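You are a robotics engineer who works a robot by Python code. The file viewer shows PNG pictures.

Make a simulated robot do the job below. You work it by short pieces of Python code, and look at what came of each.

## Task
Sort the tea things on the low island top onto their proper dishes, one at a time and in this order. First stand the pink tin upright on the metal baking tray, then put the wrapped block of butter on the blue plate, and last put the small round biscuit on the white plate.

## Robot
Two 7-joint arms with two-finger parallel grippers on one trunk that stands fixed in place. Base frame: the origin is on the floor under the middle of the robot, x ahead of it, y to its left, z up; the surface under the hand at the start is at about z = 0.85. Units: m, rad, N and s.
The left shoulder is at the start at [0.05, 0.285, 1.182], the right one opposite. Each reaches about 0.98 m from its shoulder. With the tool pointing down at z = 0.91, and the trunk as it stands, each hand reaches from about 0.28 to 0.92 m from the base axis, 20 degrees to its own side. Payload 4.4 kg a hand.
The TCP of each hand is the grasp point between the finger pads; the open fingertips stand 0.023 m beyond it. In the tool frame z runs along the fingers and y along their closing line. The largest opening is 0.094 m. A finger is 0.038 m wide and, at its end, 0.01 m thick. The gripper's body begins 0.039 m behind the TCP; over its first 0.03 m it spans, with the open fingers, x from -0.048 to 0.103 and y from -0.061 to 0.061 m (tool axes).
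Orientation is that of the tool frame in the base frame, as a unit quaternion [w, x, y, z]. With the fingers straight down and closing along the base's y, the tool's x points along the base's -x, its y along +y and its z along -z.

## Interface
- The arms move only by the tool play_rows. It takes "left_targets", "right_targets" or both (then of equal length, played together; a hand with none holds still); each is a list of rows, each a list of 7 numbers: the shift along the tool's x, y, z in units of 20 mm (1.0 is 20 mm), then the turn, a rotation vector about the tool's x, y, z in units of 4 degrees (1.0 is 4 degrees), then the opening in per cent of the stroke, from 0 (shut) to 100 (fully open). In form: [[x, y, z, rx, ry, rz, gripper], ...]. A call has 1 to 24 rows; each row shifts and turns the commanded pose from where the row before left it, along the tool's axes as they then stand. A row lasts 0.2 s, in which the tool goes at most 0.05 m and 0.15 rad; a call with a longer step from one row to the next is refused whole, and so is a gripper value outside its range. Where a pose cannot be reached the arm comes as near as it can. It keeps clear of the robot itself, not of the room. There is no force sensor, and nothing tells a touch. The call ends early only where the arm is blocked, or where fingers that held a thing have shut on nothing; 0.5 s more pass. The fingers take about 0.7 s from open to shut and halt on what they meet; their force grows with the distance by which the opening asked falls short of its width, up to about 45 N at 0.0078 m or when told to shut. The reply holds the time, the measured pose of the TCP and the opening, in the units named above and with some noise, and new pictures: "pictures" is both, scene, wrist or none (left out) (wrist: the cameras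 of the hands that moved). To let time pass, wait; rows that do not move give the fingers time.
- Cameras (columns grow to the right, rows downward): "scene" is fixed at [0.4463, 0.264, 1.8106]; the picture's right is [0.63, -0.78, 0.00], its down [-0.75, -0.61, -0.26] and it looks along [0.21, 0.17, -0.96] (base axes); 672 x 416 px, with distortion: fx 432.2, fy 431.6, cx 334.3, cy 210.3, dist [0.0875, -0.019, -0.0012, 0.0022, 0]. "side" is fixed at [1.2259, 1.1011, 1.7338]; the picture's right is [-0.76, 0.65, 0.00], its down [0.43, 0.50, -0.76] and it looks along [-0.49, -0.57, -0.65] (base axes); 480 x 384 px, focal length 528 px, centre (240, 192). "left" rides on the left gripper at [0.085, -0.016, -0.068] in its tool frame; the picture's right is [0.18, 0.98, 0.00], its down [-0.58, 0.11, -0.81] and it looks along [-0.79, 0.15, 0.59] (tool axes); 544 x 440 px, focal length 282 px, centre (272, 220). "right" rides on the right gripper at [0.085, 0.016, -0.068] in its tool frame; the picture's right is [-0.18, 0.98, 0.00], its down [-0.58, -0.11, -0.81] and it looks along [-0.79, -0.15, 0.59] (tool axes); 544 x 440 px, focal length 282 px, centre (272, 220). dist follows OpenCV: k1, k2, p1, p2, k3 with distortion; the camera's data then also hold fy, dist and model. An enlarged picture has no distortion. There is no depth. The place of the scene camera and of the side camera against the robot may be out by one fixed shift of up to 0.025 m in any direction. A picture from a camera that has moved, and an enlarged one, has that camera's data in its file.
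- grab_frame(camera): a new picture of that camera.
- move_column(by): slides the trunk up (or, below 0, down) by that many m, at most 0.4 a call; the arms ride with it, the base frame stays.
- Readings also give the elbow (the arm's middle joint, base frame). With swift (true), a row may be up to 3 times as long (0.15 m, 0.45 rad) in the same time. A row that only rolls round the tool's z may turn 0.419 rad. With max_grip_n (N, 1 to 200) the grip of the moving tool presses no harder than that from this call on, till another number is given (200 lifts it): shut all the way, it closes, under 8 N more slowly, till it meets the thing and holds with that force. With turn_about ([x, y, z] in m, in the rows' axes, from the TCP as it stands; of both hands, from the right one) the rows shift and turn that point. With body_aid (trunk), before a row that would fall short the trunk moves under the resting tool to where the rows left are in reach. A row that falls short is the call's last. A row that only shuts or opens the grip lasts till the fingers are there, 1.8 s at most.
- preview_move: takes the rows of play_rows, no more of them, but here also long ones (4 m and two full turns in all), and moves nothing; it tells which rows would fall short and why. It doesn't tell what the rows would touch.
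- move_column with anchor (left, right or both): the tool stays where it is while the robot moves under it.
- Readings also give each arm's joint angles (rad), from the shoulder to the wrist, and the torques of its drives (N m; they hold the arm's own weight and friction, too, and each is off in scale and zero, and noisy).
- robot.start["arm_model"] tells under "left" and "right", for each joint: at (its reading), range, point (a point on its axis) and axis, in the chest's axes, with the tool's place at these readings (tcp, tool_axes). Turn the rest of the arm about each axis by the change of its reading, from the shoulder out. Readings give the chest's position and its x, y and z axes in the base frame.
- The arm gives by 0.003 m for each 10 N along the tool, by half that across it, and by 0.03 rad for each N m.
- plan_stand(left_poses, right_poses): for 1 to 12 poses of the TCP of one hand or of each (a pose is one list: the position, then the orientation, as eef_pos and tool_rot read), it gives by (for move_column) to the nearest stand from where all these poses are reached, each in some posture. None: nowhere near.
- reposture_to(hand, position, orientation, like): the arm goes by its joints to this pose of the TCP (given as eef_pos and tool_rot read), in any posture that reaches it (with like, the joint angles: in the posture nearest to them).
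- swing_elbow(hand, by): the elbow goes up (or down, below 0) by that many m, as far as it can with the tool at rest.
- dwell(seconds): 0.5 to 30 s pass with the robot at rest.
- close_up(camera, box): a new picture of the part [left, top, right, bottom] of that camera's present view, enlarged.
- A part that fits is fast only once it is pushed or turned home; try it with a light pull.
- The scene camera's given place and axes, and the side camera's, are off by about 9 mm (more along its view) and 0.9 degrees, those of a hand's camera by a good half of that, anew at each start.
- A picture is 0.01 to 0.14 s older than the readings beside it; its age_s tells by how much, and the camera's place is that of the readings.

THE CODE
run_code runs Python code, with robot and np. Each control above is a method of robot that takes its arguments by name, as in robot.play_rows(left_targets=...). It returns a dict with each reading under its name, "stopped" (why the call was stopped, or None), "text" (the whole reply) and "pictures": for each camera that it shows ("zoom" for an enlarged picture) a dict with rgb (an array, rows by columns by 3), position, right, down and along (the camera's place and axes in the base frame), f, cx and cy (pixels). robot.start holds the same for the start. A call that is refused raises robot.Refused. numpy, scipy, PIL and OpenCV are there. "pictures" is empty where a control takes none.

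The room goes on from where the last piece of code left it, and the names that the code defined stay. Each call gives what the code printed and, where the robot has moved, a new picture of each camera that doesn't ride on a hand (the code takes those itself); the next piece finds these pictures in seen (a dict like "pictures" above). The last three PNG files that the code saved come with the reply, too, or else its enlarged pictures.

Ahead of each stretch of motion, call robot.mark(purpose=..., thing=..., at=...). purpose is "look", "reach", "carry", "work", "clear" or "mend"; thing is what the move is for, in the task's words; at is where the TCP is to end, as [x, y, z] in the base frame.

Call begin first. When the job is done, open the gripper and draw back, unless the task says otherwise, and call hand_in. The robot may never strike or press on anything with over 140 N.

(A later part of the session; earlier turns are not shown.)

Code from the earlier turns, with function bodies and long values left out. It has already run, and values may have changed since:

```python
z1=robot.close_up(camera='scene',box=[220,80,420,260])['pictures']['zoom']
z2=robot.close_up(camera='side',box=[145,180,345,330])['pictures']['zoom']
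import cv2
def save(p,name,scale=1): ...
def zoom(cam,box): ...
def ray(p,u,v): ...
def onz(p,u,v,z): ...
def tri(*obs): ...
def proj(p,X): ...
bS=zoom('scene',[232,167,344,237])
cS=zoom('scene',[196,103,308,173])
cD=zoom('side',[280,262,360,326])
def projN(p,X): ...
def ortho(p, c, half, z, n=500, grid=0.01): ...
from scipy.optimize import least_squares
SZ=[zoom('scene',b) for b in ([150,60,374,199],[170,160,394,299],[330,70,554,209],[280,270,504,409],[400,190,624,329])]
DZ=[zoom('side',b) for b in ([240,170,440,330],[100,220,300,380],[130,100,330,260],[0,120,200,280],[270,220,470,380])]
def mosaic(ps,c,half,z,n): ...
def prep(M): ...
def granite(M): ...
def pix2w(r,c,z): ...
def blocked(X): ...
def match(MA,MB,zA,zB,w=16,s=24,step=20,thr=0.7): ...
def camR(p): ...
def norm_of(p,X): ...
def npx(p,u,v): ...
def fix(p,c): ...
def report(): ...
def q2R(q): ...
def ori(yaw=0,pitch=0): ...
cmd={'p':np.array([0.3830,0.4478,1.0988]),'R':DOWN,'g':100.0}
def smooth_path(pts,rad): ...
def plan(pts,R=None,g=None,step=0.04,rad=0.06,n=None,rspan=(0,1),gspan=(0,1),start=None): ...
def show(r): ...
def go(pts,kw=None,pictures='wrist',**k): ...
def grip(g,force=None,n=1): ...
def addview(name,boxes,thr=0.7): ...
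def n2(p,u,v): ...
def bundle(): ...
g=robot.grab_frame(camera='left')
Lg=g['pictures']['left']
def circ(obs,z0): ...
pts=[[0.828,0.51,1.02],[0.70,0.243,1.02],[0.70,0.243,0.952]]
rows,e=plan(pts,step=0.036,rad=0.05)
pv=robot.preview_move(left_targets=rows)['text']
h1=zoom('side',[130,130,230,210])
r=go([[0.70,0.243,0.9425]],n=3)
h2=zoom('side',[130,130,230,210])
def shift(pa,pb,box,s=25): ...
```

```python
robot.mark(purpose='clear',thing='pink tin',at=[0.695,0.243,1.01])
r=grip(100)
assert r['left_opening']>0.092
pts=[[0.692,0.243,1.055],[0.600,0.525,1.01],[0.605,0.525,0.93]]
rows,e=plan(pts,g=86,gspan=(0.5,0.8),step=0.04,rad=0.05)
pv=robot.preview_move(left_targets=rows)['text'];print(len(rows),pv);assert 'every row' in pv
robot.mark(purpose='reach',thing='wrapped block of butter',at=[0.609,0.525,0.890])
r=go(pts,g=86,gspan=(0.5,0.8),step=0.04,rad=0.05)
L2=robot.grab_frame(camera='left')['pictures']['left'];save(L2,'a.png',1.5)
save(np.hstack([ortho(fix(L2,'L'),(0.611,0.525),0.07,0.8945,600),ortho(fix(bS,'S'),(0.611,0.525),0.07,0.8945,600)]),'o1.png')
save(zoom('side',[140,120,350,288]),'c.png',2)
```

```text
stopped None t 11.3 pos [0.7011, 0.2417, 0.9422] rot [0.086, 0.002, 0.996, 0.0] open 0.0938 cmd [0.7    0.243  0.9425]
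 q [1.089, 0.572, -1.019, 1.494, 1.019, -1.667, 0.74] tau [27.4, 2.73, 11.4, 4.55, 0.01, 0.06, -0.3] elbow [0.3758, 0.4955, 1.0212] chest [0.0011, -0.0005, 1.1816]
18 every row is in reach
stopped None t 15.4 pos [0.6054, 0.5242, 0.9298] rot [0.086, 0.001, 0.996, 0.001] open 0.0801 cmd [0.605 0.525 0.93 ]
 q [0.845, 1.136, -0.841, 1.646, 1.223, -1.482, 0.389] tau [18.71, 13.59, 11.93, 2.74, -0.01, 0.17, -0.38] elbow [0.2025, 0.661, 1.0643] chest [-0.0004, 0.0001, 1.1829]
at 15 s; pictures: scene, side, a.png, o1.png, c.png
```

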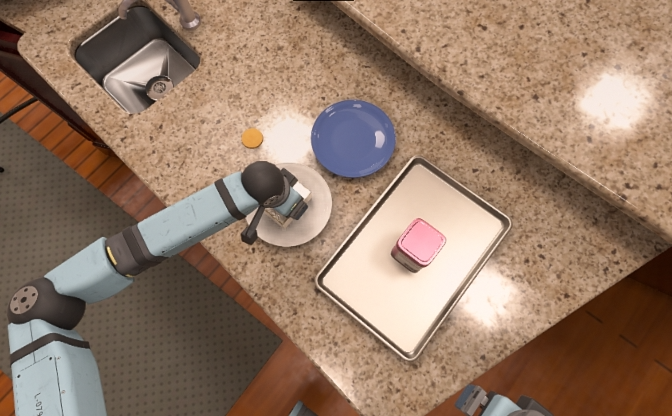

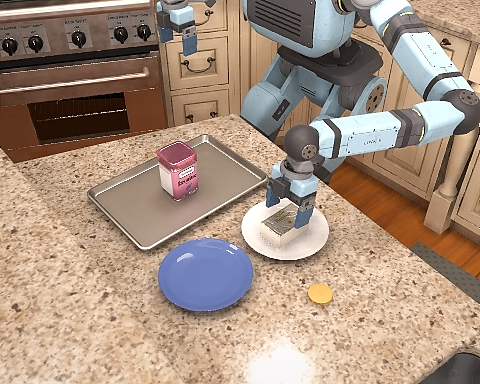

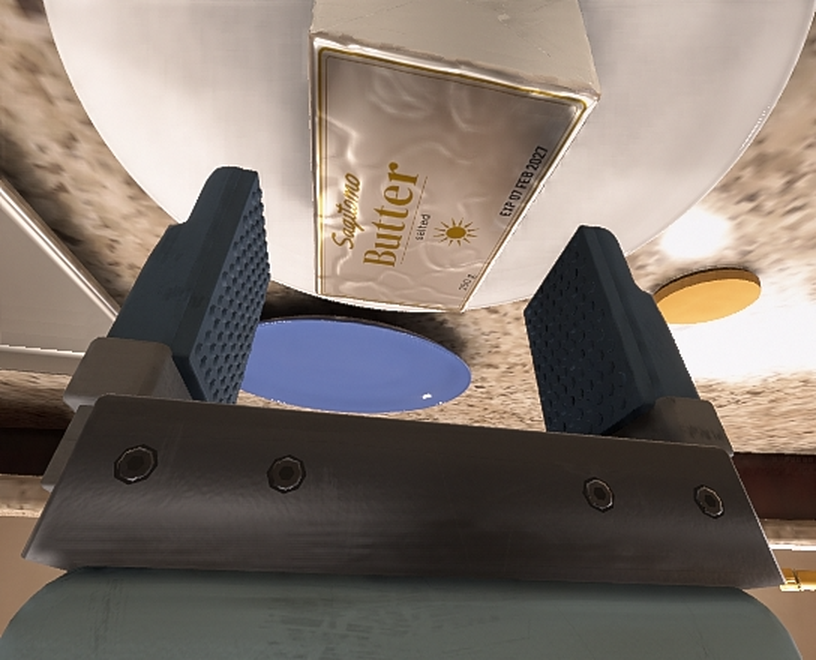

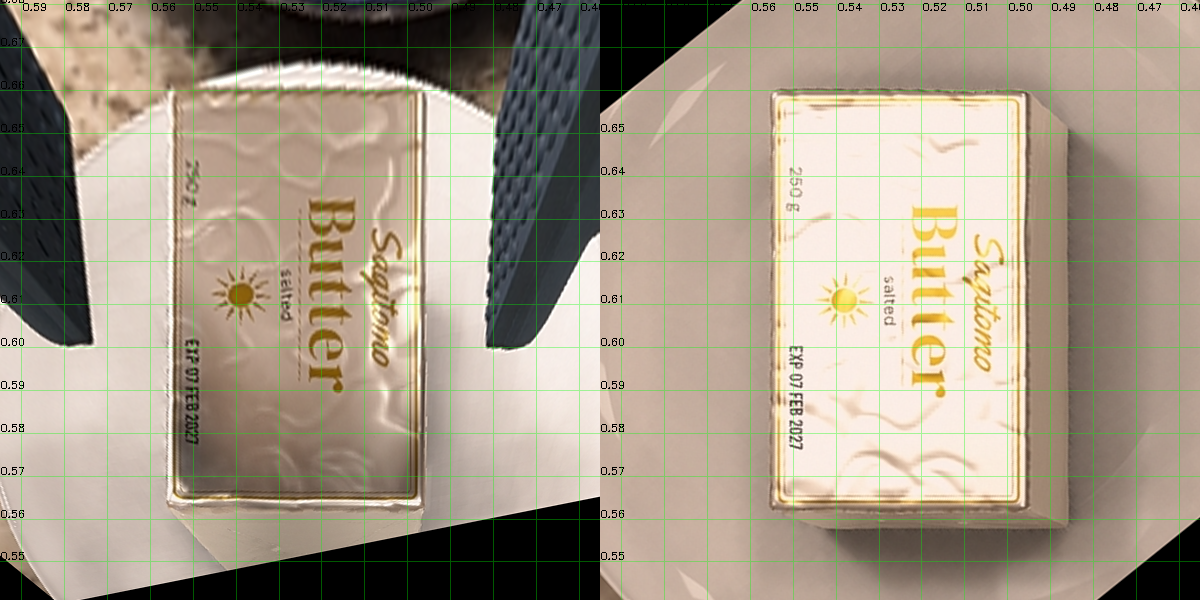

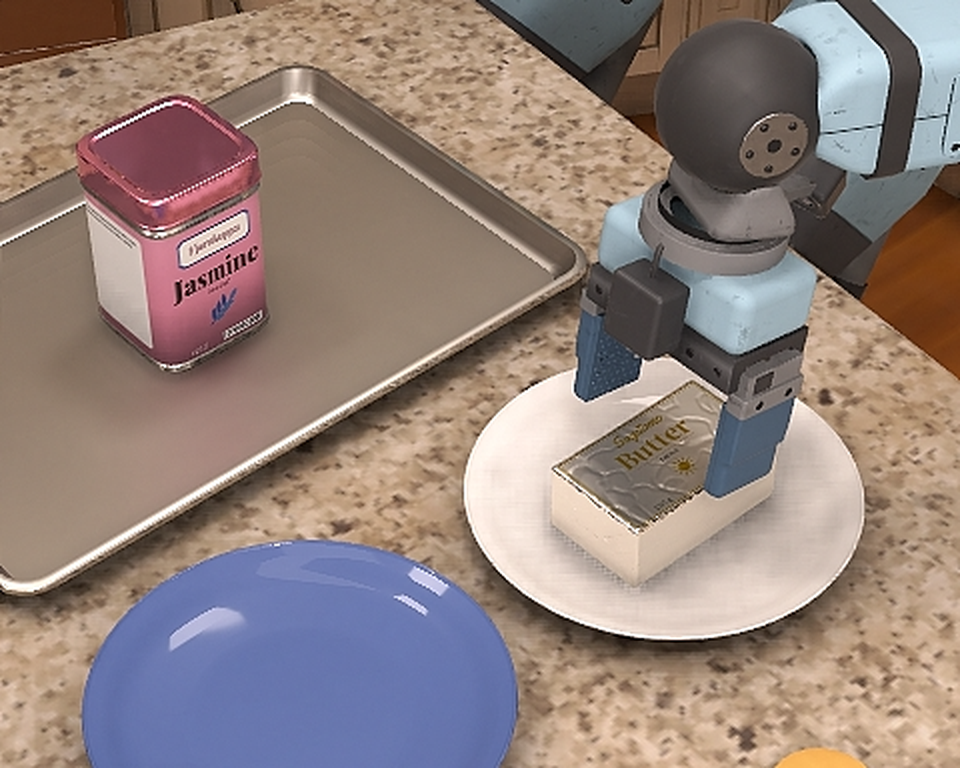

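```python
cL=zoom('left',[420,155,520,236])
r=go([[0.6095,0.5252,0.889]],n=4)
assert r['stopped'] is None and np.linalg.norm(np.array(r['left_eef_pos'])-cmd['p'])<0.004
r=grip(0,force=15)
Lb=r['pictures']['left'];save(Lb,'a.png',1.5)
save(zoom('side',[230,170,345,262]),'c.png',2)
pts=[[0.612,0.525,0.95],[0.826,0.51,0.95],[0.8275,0.51,0.897]]
rows,e=plan(pts,step=0.034,rad=0.04);rows2,_=plan([[0.8275,0.51,0.887]],n=3,start=e)
print(len(rows),robot.preview_move(left_targets=rows+rows2)['text'])
```

```text
stopped None t 16.7 pos [0.6114, 0.5249, 0.8898] rot [0.086, 0.002, 0.996, 0.001] open 0.0801 cmd [0.6095 0.5252 0.889 ]
 q [0.799, 1.11, -0.859, 1.604, 1.19, -1.417, 0.375] tau [18.66, 13.5, 11.64, 2.92, -0.02, 0.14, -0.31] elbow [0.2036, 0.656, 1.0536] chest [-0.0004, 0.0001, 1.1829]
stopped None t 18.2 pos [0.6118, 0.5245, 0.8897] rot [0.086, 0.001, 0.996, 0.001] open 0.0621 cmd [0.6095 0.5252 0.889 ]
 q [0.801, 1.108, -0.859, 1.604, 1.189, -1.419, 0.377] tau [19.09, 13.91, 11.74, 3.53, 0.03, -0.02, -0.27] elbow [0.2036, 0.656, 1.0536] chest [-0.0003, 0.0002, 1.1829]
14 every row is in reach
at 18 s; pictures: scene, side, a.png, c.png
```

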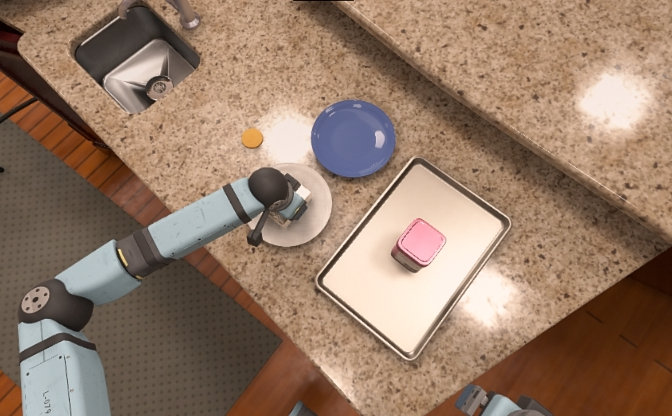

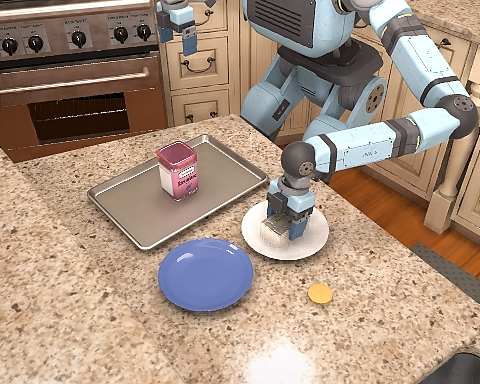

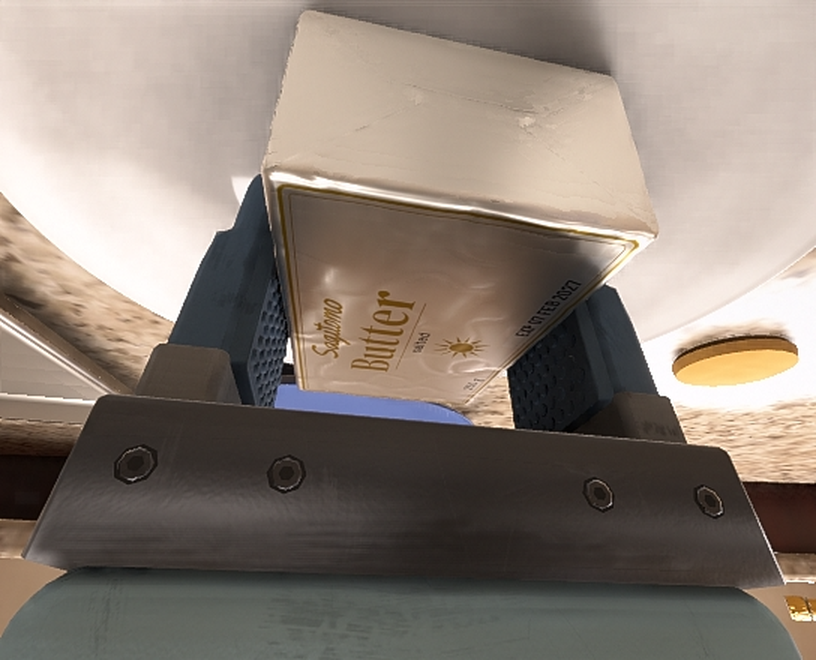

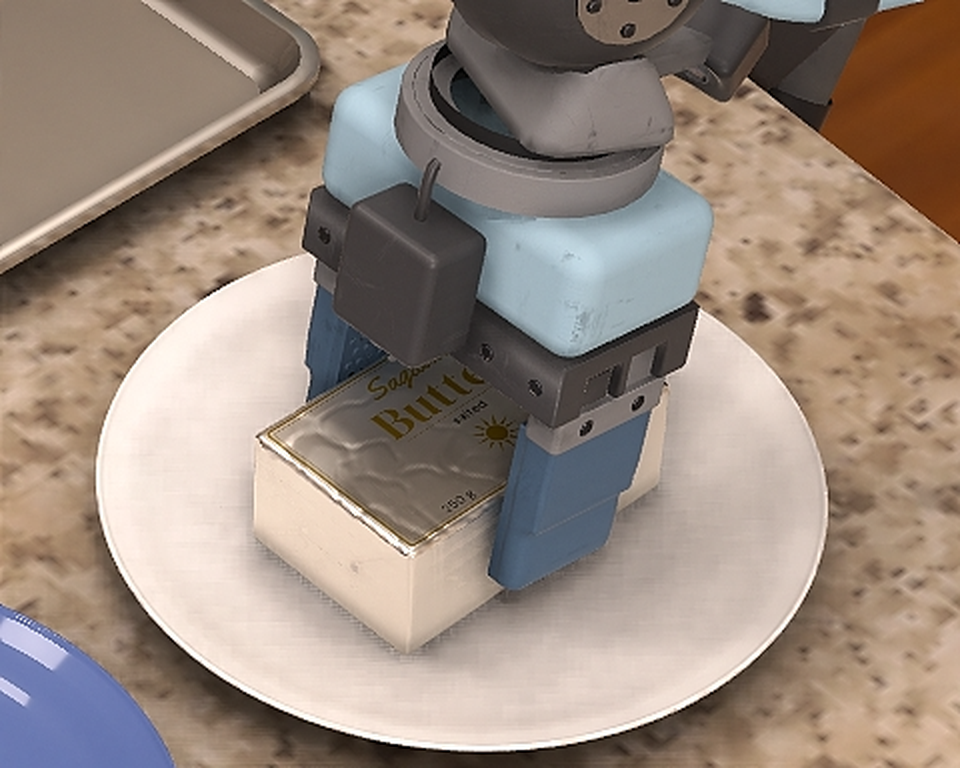

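```python
robot.mark(purpose='carry',thing='wrapped block of butter',at=[0.829,0.51,0.888])
pts=[[0.612,0.525,0.95],[0.827,0.5105,0.95],[0.829,0.5105,0.897]]
r=go(pts,step=0.034,rad=0.04)
save(r['pictures']['left'],'a.png',1.5)
print('in hand shift',shift(Lb,r['pictures']['left'],(210,185,330,255)))
h1=zoom('side',[155,220,255,300]);save(h1,'c.png',2)
```

```text
stopped None t 21.5 pos [0.8293, 0.5096, 0.8969] rot [0.086, 0.001, 0.996, 0.001] open 0.0621 cmd [0.829  0.5105 0.897 ]
 q [1.22, 0.529, -0.916, 0.607, 1.019, -1.401, -0.028] tau [33.89, 4.45, 6.67, 5.92, 0.04, 0.18, -0.34] elbow [0.4023, 0.4821, 1.0657] chest [-0.0004, -0.0005, 1.1812]
in hand shift [-0.0898  0.0931  0.8208]
at 21 s; pictures: scene, side, a.png, c.png
```

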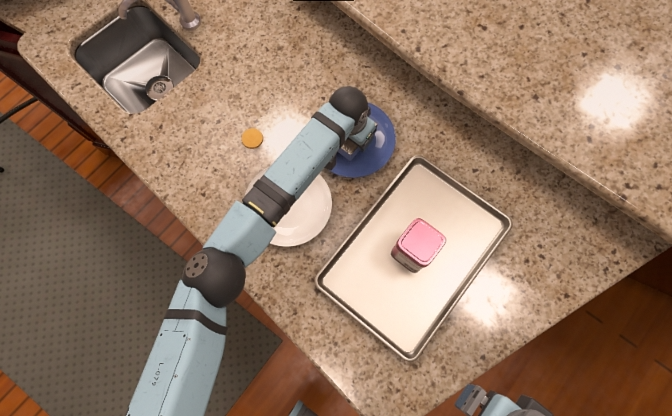

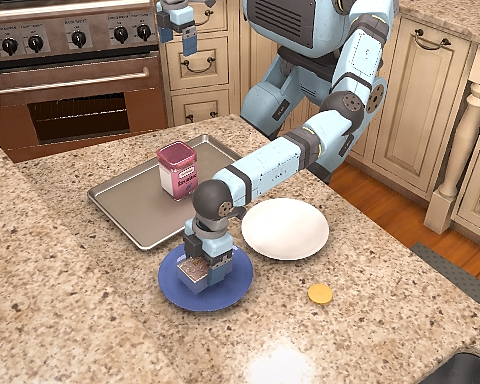

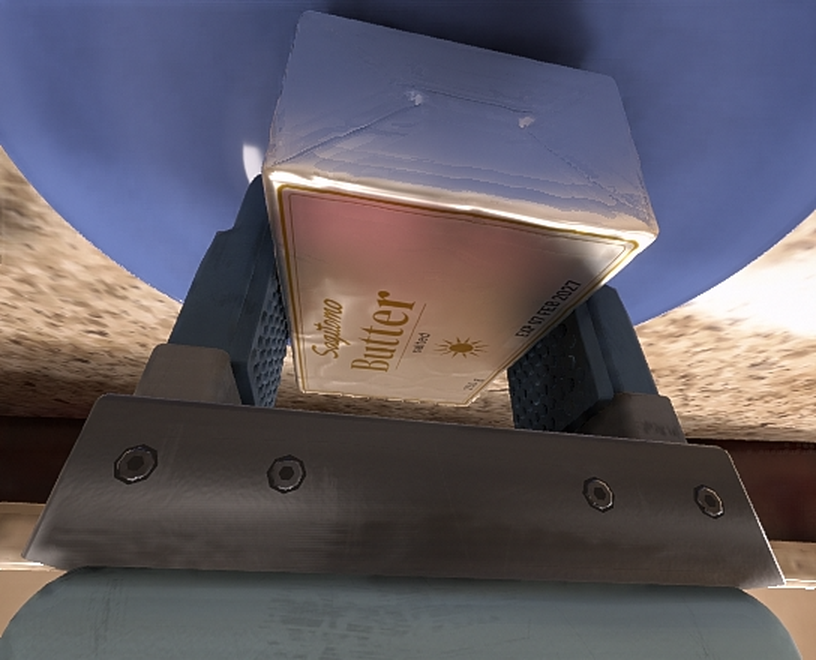

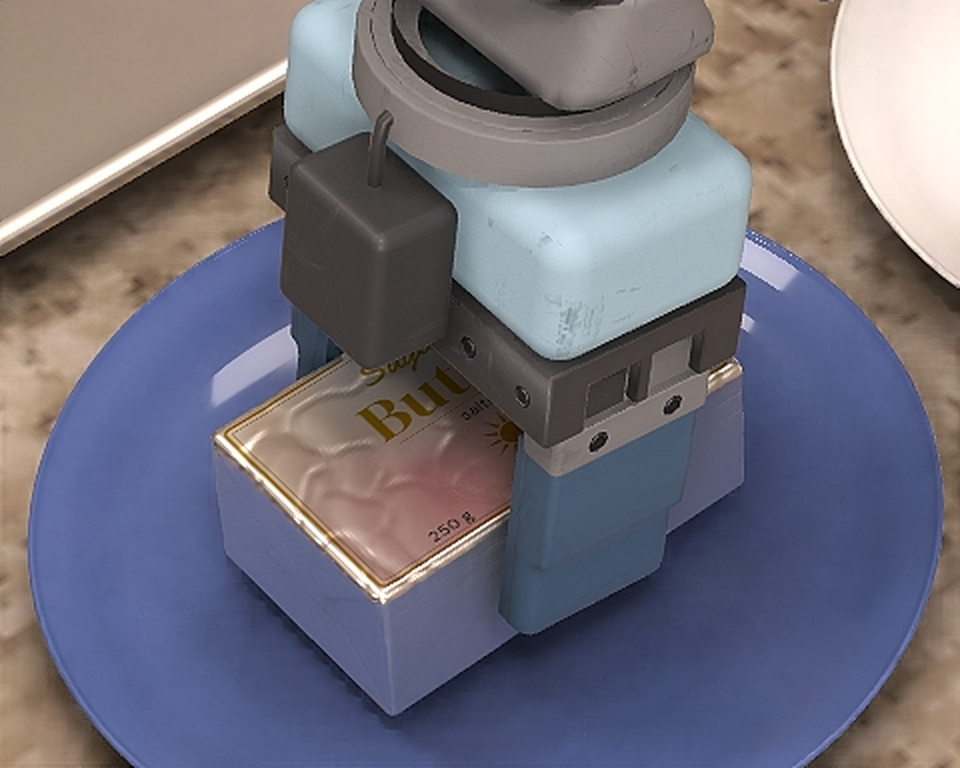

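```python
r=go([[0.829,0.5105,0.8878]],n=3)
print('in hand shift',shift(Lb,r['pictures']['left'],(210,185,330,255)))
h2=zoom('side',[155,220,255,300]);save(h2,'c.png',2)
print('butter',shift(h1,h2,(170,240,245,320)),'expected',proj(fix(h1,'D'),[0.87,0.53,0.9-0.0092])-proj(fix(h1,'D'),[0.87,0.53,0.9]))
save(np.hstack([ortho(p,(0.683,0.70),0.04,0.857,500) for p in (fix(cS,'S'),fix(cD,'D'),fix(cL,'L'))]),'o1.png')
```

```text
stopped None t 22.3 pos [0.8307, 0.5086, 0.8893] rot [0.086, 0.002, 0.996, 0.001] open 0.0621 cmd [0.829  0.5105 0.8878]
 q [1.215, 0.522, -0.915, 0.592, 1.018, -1.388, -0.035] tau [33.01, 4.47, 6.26, 5.52, 0.07, 0.01, -0.31] elbow [0.4027, 0.4801, 1.0632] chest [-0.0006, -0.0008, 1.1813]
in hand shift [-0.0842  0.087   0.8144]
butter [-0.2316 11.8182  0.9572] expected [ 1.3709 14.2037]
at 22 s; pictures: scene, side, c.png, o1.png
```

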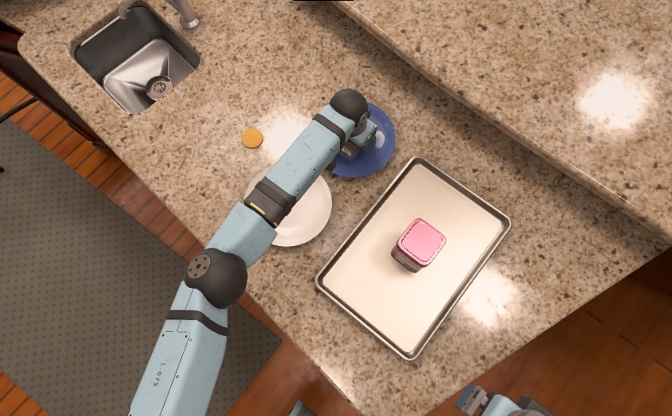

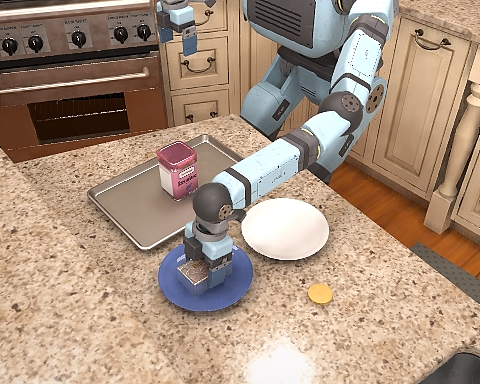

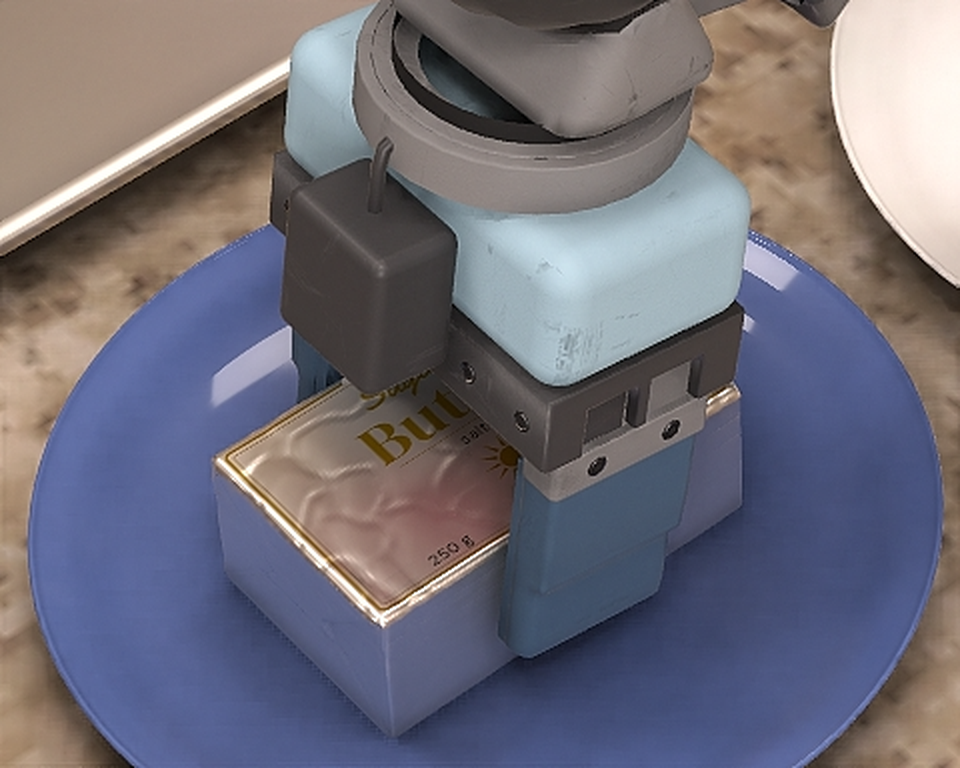

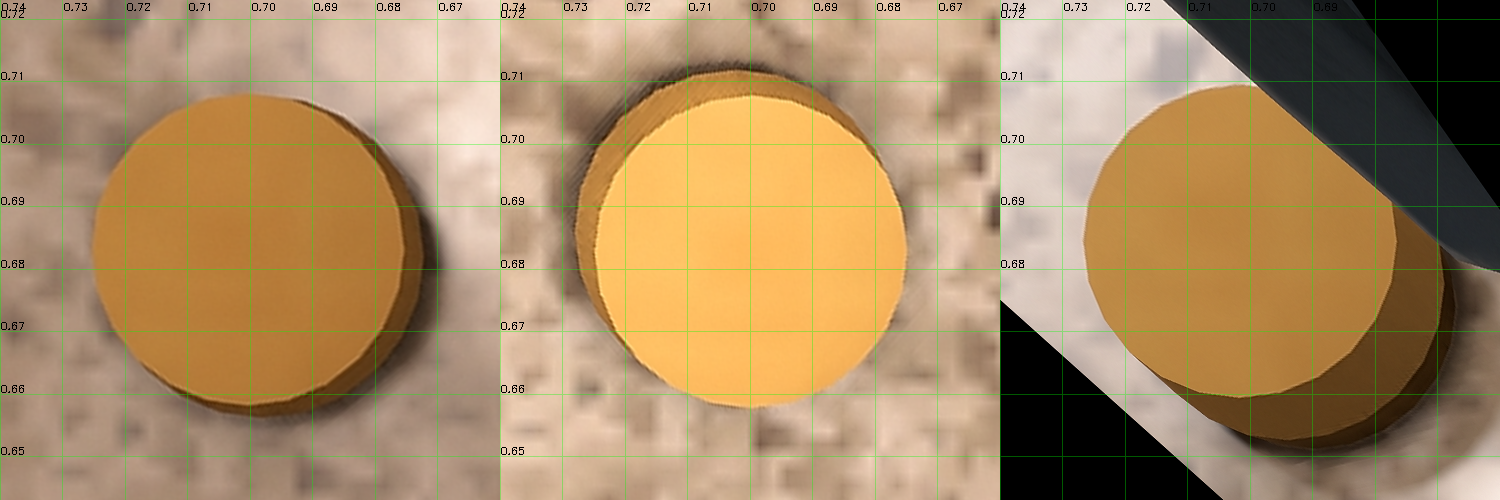

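```python
robot.mark(purpose='clear',thing='wrapped block of butter',at=[0.823,0.5105,0.94])
r=grip(85)
assert r['left_opening']>0.076
pts=[[0.818,0.5105,0.975],[0.683,0.7005,0.96],[0.6825,0.7005,0.897]]
k=dict(R=ori(0,0),g=74,gspan=(0.4,0.8),rspan=(0.15,0.85),step=0.038,rad=0.045)
rows,e=plan(pts,**k);rows2,_=plan([[0.6825,0.7005,0.873]],n=3,start=e)
pv=robot.preview_move(left_targets=rows+rows2)['text'];print(len(rows),pv);assert 'every row' in pv
robot.mark(purpose='reach',thing='small round biscuit',at=[0.683,0.700,0.874])
r=go(pts,**k)
L3=robot.grab_frame(camera='left')['pictures']['left'];save(L3,'a.png',1.5)
save(np.hstack([ortho(p,(0.683,0.70),0.06,0.857,600) for p in (fix(cS,'S'),fix(L3,'L'))]),'o1.png')
h3=zoom('side',[283,250,363,314]);im=cv2.resize(h3['rgb'],None,fx=2,fy=2,interpolation=cv2.INTER_CUBIC)
Rt=q2R(r['left_tool_rot']);pt=np.array(r['left_eef_pos'])
for sx in (1,-1):
    for sy in (-1,1):
        X=pt+Rt.apply([0.0187*sx,(r['left_opening']/2+0.0008)*sy,0.0222]);cv2.circle(im,tuple(int(round(2*v+.5)) for v in proj(fix(h3,'D'),X)),2,(255,0,0),-1)
save(im,'c.png')
```

```text
stopped None t 22.8 pos [0.8303, 0.5096, 0.8882] rot [0.086, 0.002, 0.996, 0.001] open 0.08 cmd [0.829  0.5105 0.8878]
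 q [1.213, 0.52, -0.916, 0.59, 1.018, -1.388, -0.035] tau [31.47, 5.33, 6.21, 5.99, 0.16, 0.13, -0.26] elbow [0.4027, 0.4801, 1.0632] chest [-0.0005, -0.0006, 1.1812]
14 every row is in reach
stopped None t 25.9 pos [0.6833, 0.6992, 0.8985] rot [-0.001, 0.0, 1.0, -0.002] open 0.0711 cmd [0.6825 0.7005 0.897 ]
 q [1.082, 0.911, -0.885, 0.824, 1.166, -1.576, -0.192] tau [24.89, 10.88, 8.24, 4.17, 0.09, -0.02, -0.21] elbow [0.295, 0.6065, 1.0677] chest [-0.0006, -0.0006, 1.1814]
at 26 s; pictures: scene, side, a.png, o1.png, c.png
```

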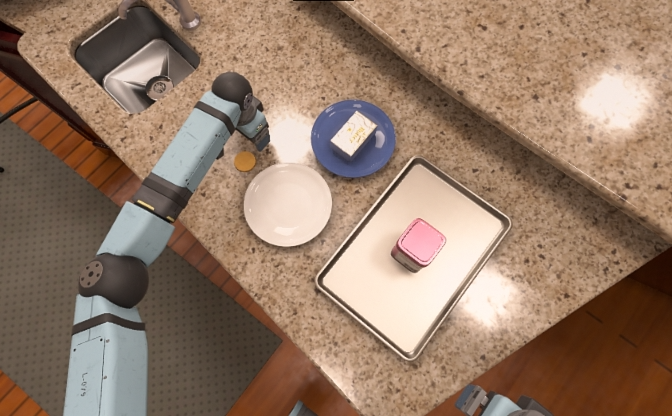

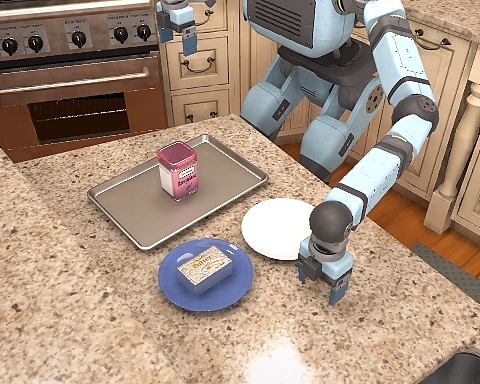

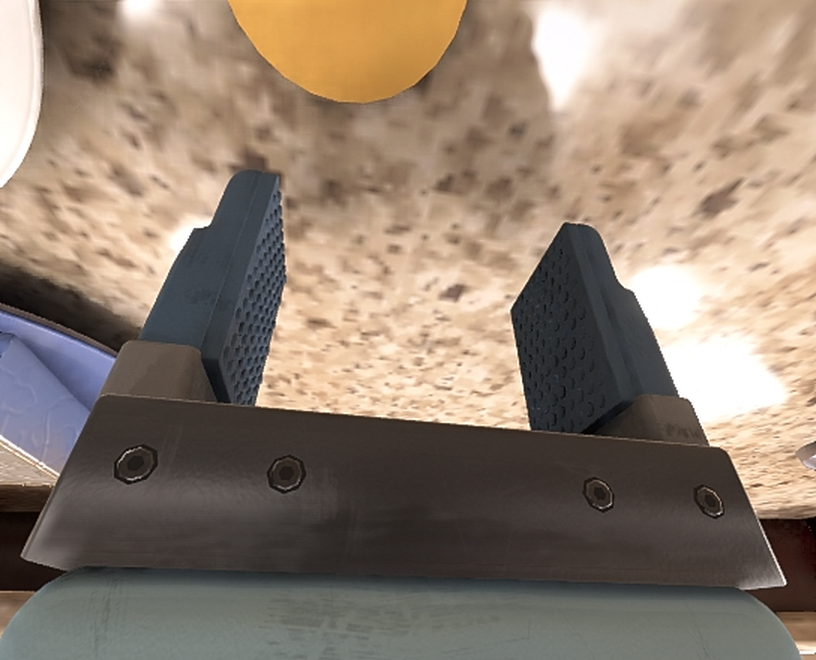

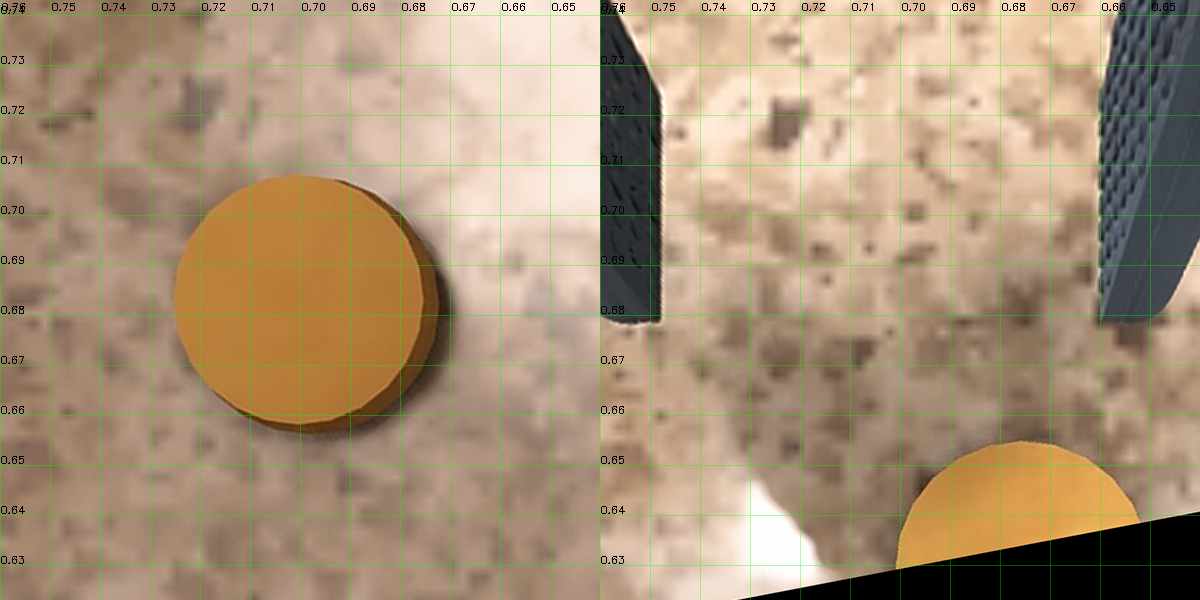

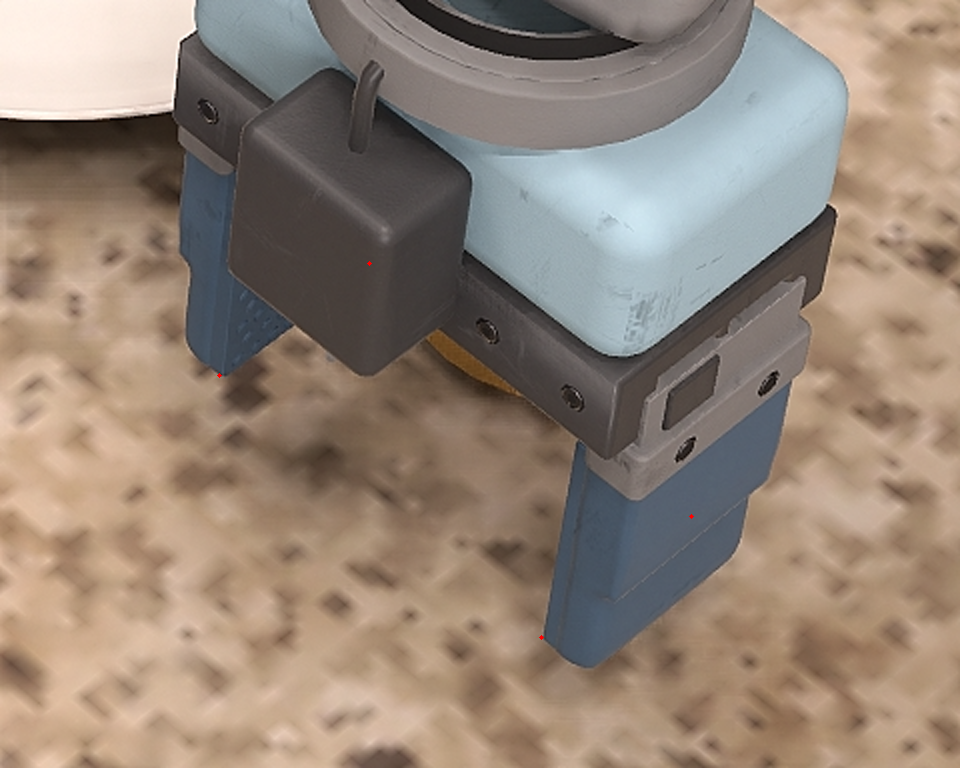

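```python
def biscuit_fit(p,c,z=0.857,half=0.045,n=450):
    im=ortho(p,c,half,z,n,grid=0);h=cv2.cvtColor(im,cv2.COLOR_RGB2HSV)
    m=((h[...,0]>12)&(h[...,0]<25)&(h[...,1]>140)&(h[...,2]>60)).astype(np.uint8)
    m=cv2.morphologyEx(m,cv2.MORPH_OPEN,np.ones((9,9)))
    ys,xs=np.nonzero(m);s=2*half/n
    return 'x %.4f..%.4f y %.4f..%.4f'%(c[0]-(ys.max()-n/2)*s,c[0]-(ys.min()-n/2)*s,c[1]-(xs.max()-n/2)*s,c[1]-(xs.min()-n/2)*s)
cS2=zoom('scene',[190,126,302,196]);L4=robot.grab_frame(camera='left')['pictures']['left']
for p in (fix(cS2,'S'),fix(L3,'L'),fix(L4,'L')): print(biscuit_fit(p,(0.63,0.675)))
save(np.hstack([ortho(p,(0.63,0.66),0.07,0.857,600) for p in (fix(cS2,'S'),fix(L4,'L'))]),'o1.png')
z1b=zoom('scene',[220,80,420,260]);save(np.vstack([z1['rgb'],z1b['rgb']]),'cmp.png')
```

```text
x 0.6016..0.6534 y 0.6466..0.6990
x 0.6296..0.6544 y 0.6532..0.7004
x 0.6296..0.6544 y 0.6532..0.7004
at 26 s; pictures: o1.png, cmp.png
```

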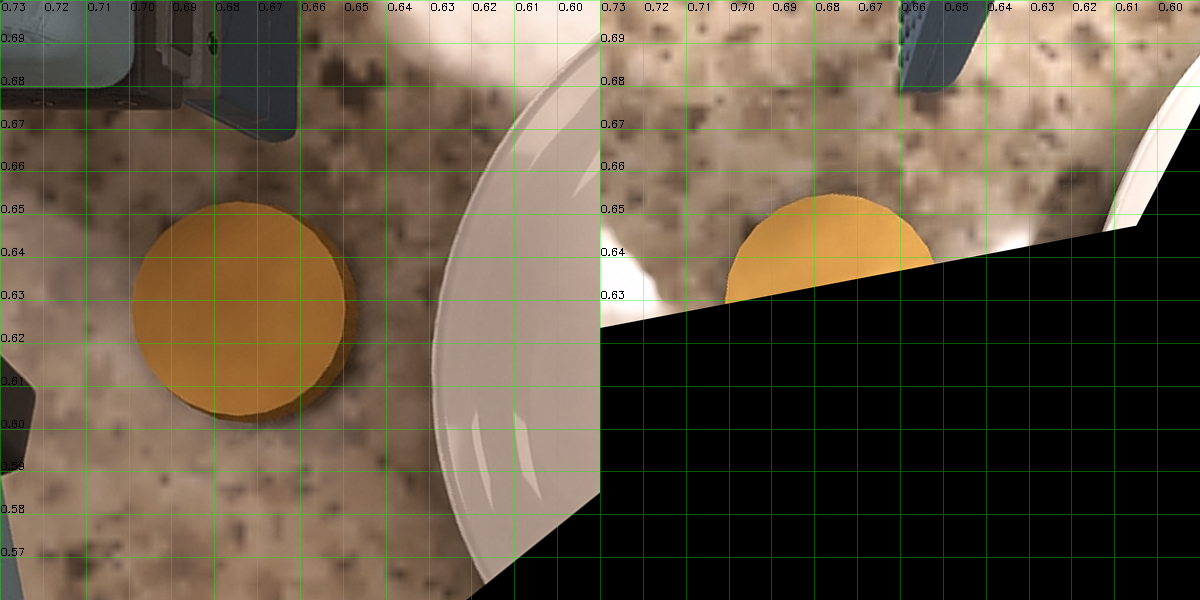

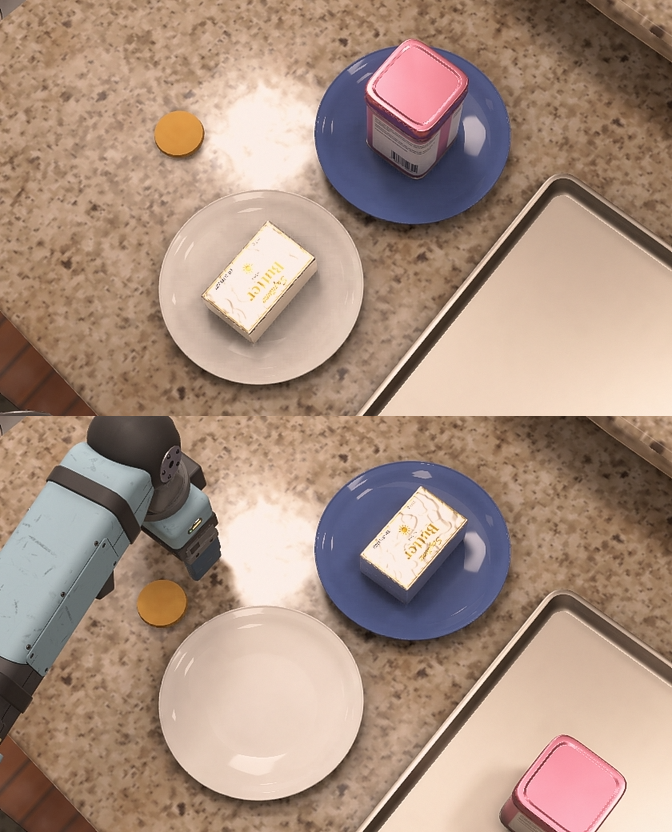

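```python
robot.mark(purpose='reach',thing='small round biscuit',at=[0.628,0.676,0.874])
r=go([[0.6278,0.6762,0.893]],g=66,step=0.024)
L5=robot.grab_frame(camera='left')['pictures']['left'];save(L5,'a.png',1.5)
print(biscuit_fit(fix(L5,'L'),(0.63,0.675)))
save(np.hstack([ortho(fix(L5,'L'),(0.63,0.66),0.07,z,600) for z in (0.857,0.870)]),'o1.png')
h3=zoom('side',[295,225,385,297]);save(h3,'c.png',2)
```

```text
stopped None t 27.2 pos [0.6282, 0.6748, 0.8926] rot [0.0, 0.0, 1.0, 0.002] open 0.0624 cmd [0.6278 0.6762 0.893 ]
 q [0.934, 1.077, -0.876, 1.155, 1.26, -1.559, -0.023] tau [21.44, 13.7, 10.76, 2.76, 0.22, -0.14, -0.32] elbow [0.2295, 0.6467, 1.0657] chest [-0.0007, -0.0007, 1.181]
x 0.5852..0.6362 y 0.6418..0.6916
at 27 s; pictures: scene, side, a.png, o1.png, c.png
```

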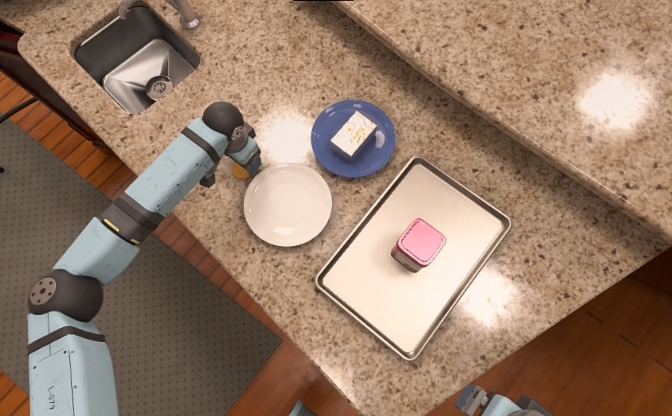

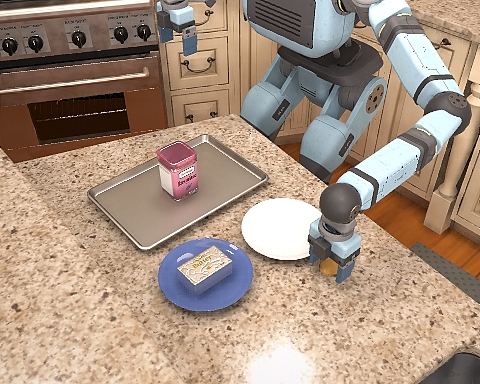

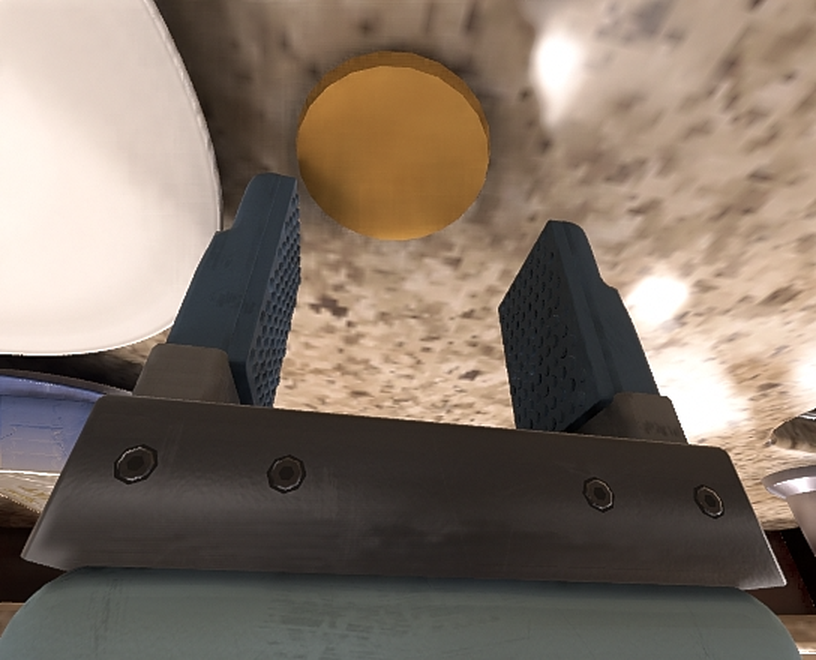

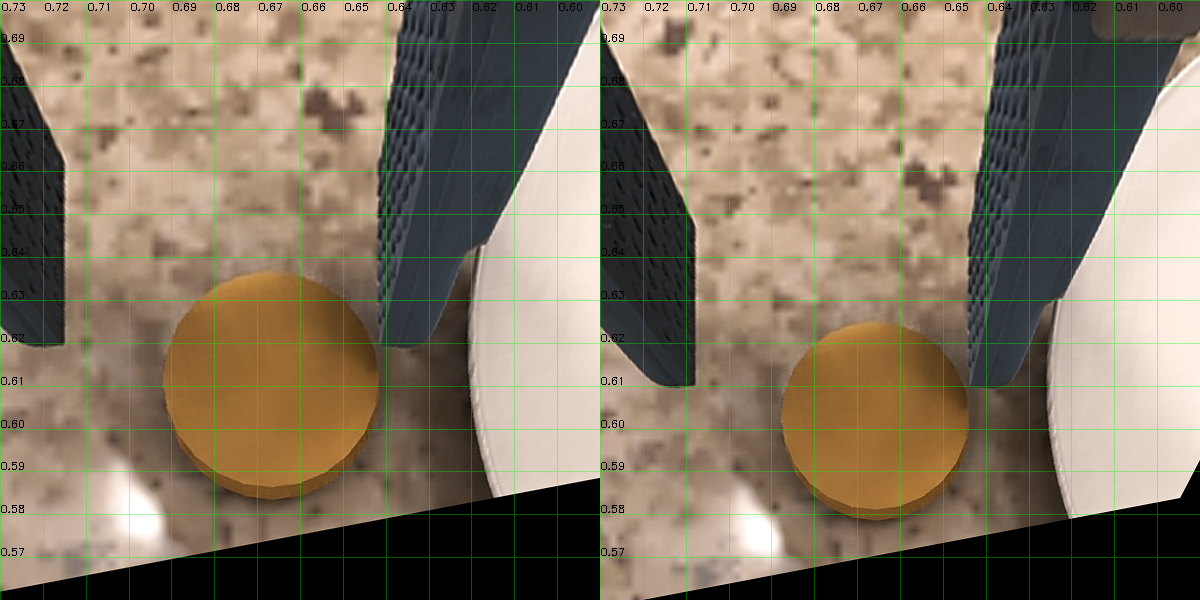

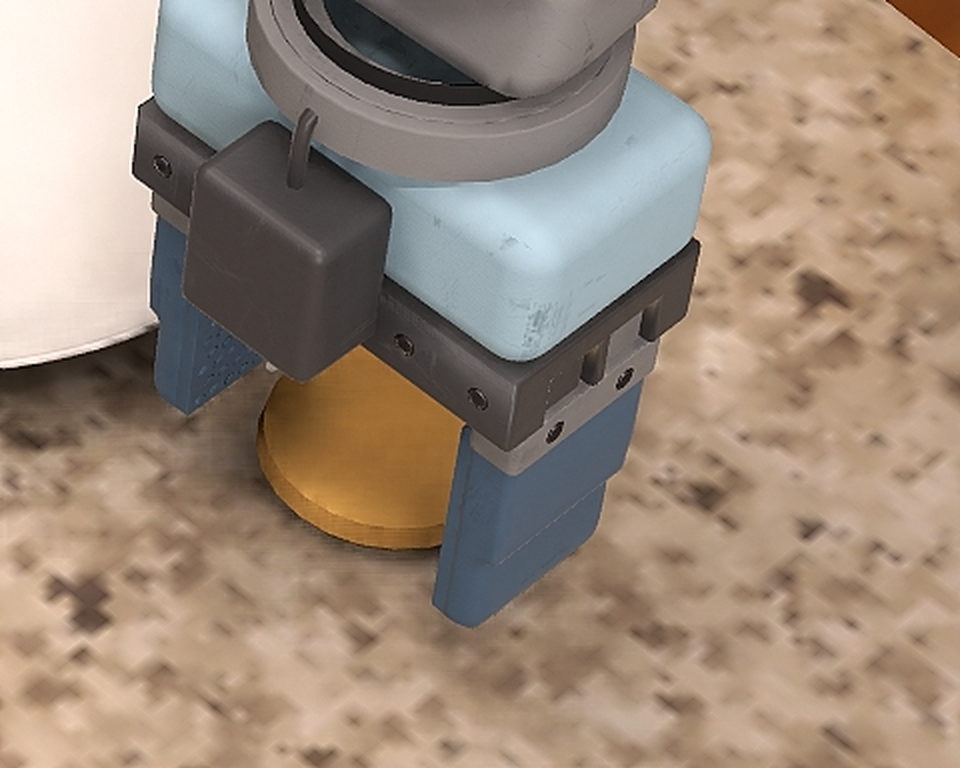

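```python
L6=robot.grab_frame(camera='left')['pictures']['left'];print(biscuit_fit(fix(L6,'L'),(0.61,0.667)))
r=robot.dwell(seconds=0.6);show(r)
L7=robot.grab_frame(camera='left')['pictures']['left'];print(biscuit_fit(fix(L7,'L'),(0.61,0.667)))
print(shift(L5,L7,(205,30,335,165)))
save(np.hstack([ortho(fix(L7,'L'),(0.61,0.66),0.07,0.857,600),ortho(fix(zoom('scene',[190,136,302,206]),'S'),(0.61,0.66),0.07,0.857,600)]),'o1.png')
```

```text
x 0.5836..0.6362 y 0.6418..0.6916
stopped None t 27.8 pos [0.6286, 0.675, 0.8927] rot [-0.001, 0.0, 1.0, 0.001] open 0.0624 cmd [0.6278 0.6762 0.893 ]
 q [0.935, 1.075, -0.876, 1.154, 1.262, -1.56, -0.024] tau [21.16, 13.54, 10.67, 2.73, 0.13, -0.12, -0.35] elbow [0.2288, 0.6482, 1.0648] chest [-0.0006, -0.0007, 1.181]
x 0.5836..0.6360 y 0.6416..0.6916
[-0.1336 -1.0394  0.984 ]
at 28 s; pictures: scene, side, o1.png
```

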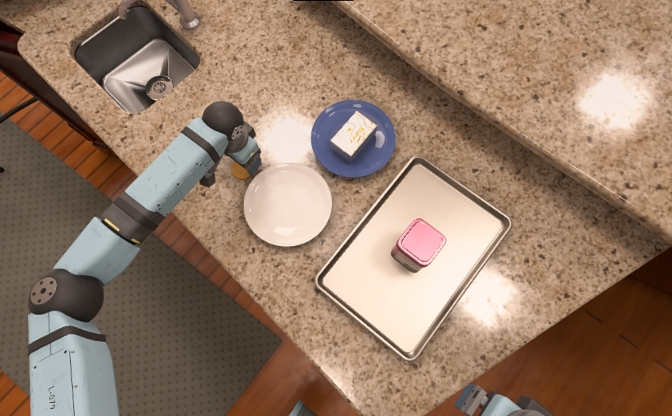

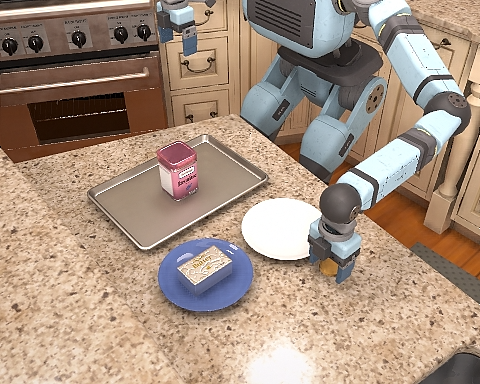

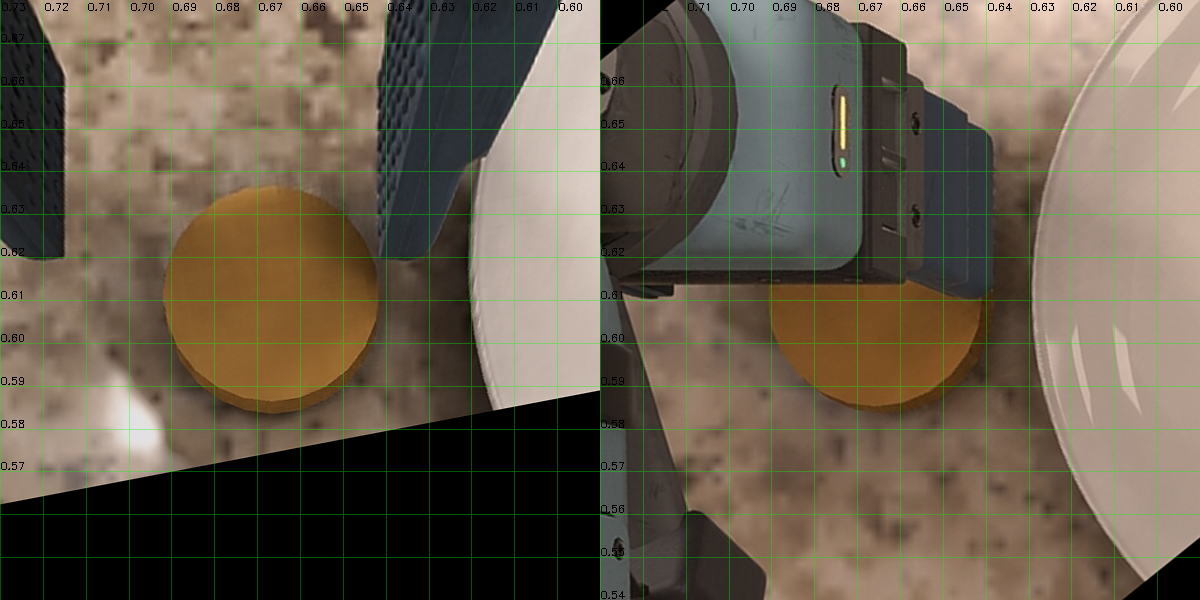

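```python
def rows_from(poses):
    rows=[];p0,R0=cmd['p'],cmd['R']
    for p,Ri,gi in poses:
        rows.append([float(v) for v in np.r_[R0.inv().apply(p-p0)/0.02,np.degrees((R0.inv()*Ri).as_rotvec())/4,gi]]);p0,R0=p,Ri
    return rows,{'p':p0,'R':R0,'g':gi}
w=np.array([4,8.4,8.4,8.4,8.4,8.4,8.4,8.4,8.2,6,3]);u=np.cumsum(w)/w.sum()
pa=cmd['p'].copy();pb=np.array([0.6105,0.667,0.893])
poses=[(pa+(pb-pa)*ui+np.array([0,0,0.006*np.sin(np.pi*ui)]),ori(-80*ui,0),66+(74-66)*np.clip((ui-0.6)/0.3,0,1)) for ui in u]
rows,e=rows_from(poses)
rows2,e2=plan([[0.6105,0.667,0.873]],n=3,start=e);rows3,_=plan([[0.6105,0.667,0.925],[0.6105,0.525,0.925],[0.6105,0.525,0.879]],n=9,start=e2)
pv=robot.preview_move(left_targets=rows+rows2+rows3)['text'];print(pv);assert 'every row' in pv
robot.mark(purpose='reach',thing='small round biscuit',at=[0.611,0.6665,0.874])
r=robot.play_rows(left_targets=rows,pictures='wrist');cmd.update(e);show(r)
L8=robot.grab_frame(camera='left')['pictures']['left'];save(L8,'a.png',1.5)
print(biscuit_fit(fix(L8,'L'),(0.61,0.667)))
save(np.hstack([ortho(fix(L8,'L'),(0.61,0.66),0.07,z,600) for z in (0.857,0.8705)]),'o1.png')
h3=zoom('side',[295,220,385,292]);save(h3,'c.png',2)
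```

```text
every row is in reach
stopped None t 30.3 pos [0.612, 0.6669, 0.8948] rot [0.0, 0.644, 0.765, -0.001] open 0.0696 cmd [0.6105 0.667  0.893 ]
 q [0.93, 1.133, -0.93, 1.241, 1.312, -1.532, -1.372] tau [19.51, 14.63, 11.0, 2.73, 0.14, -0.04, -0.35] elbow [0.2104, 0.6589, 1.0742] chest [-0.0007, -0.0007, 1.1817]
x 0.5852..0.6358 y 0.6418..0.6942
at 30 s; pictures: scene, side, a.png, o1.png, c.png
```

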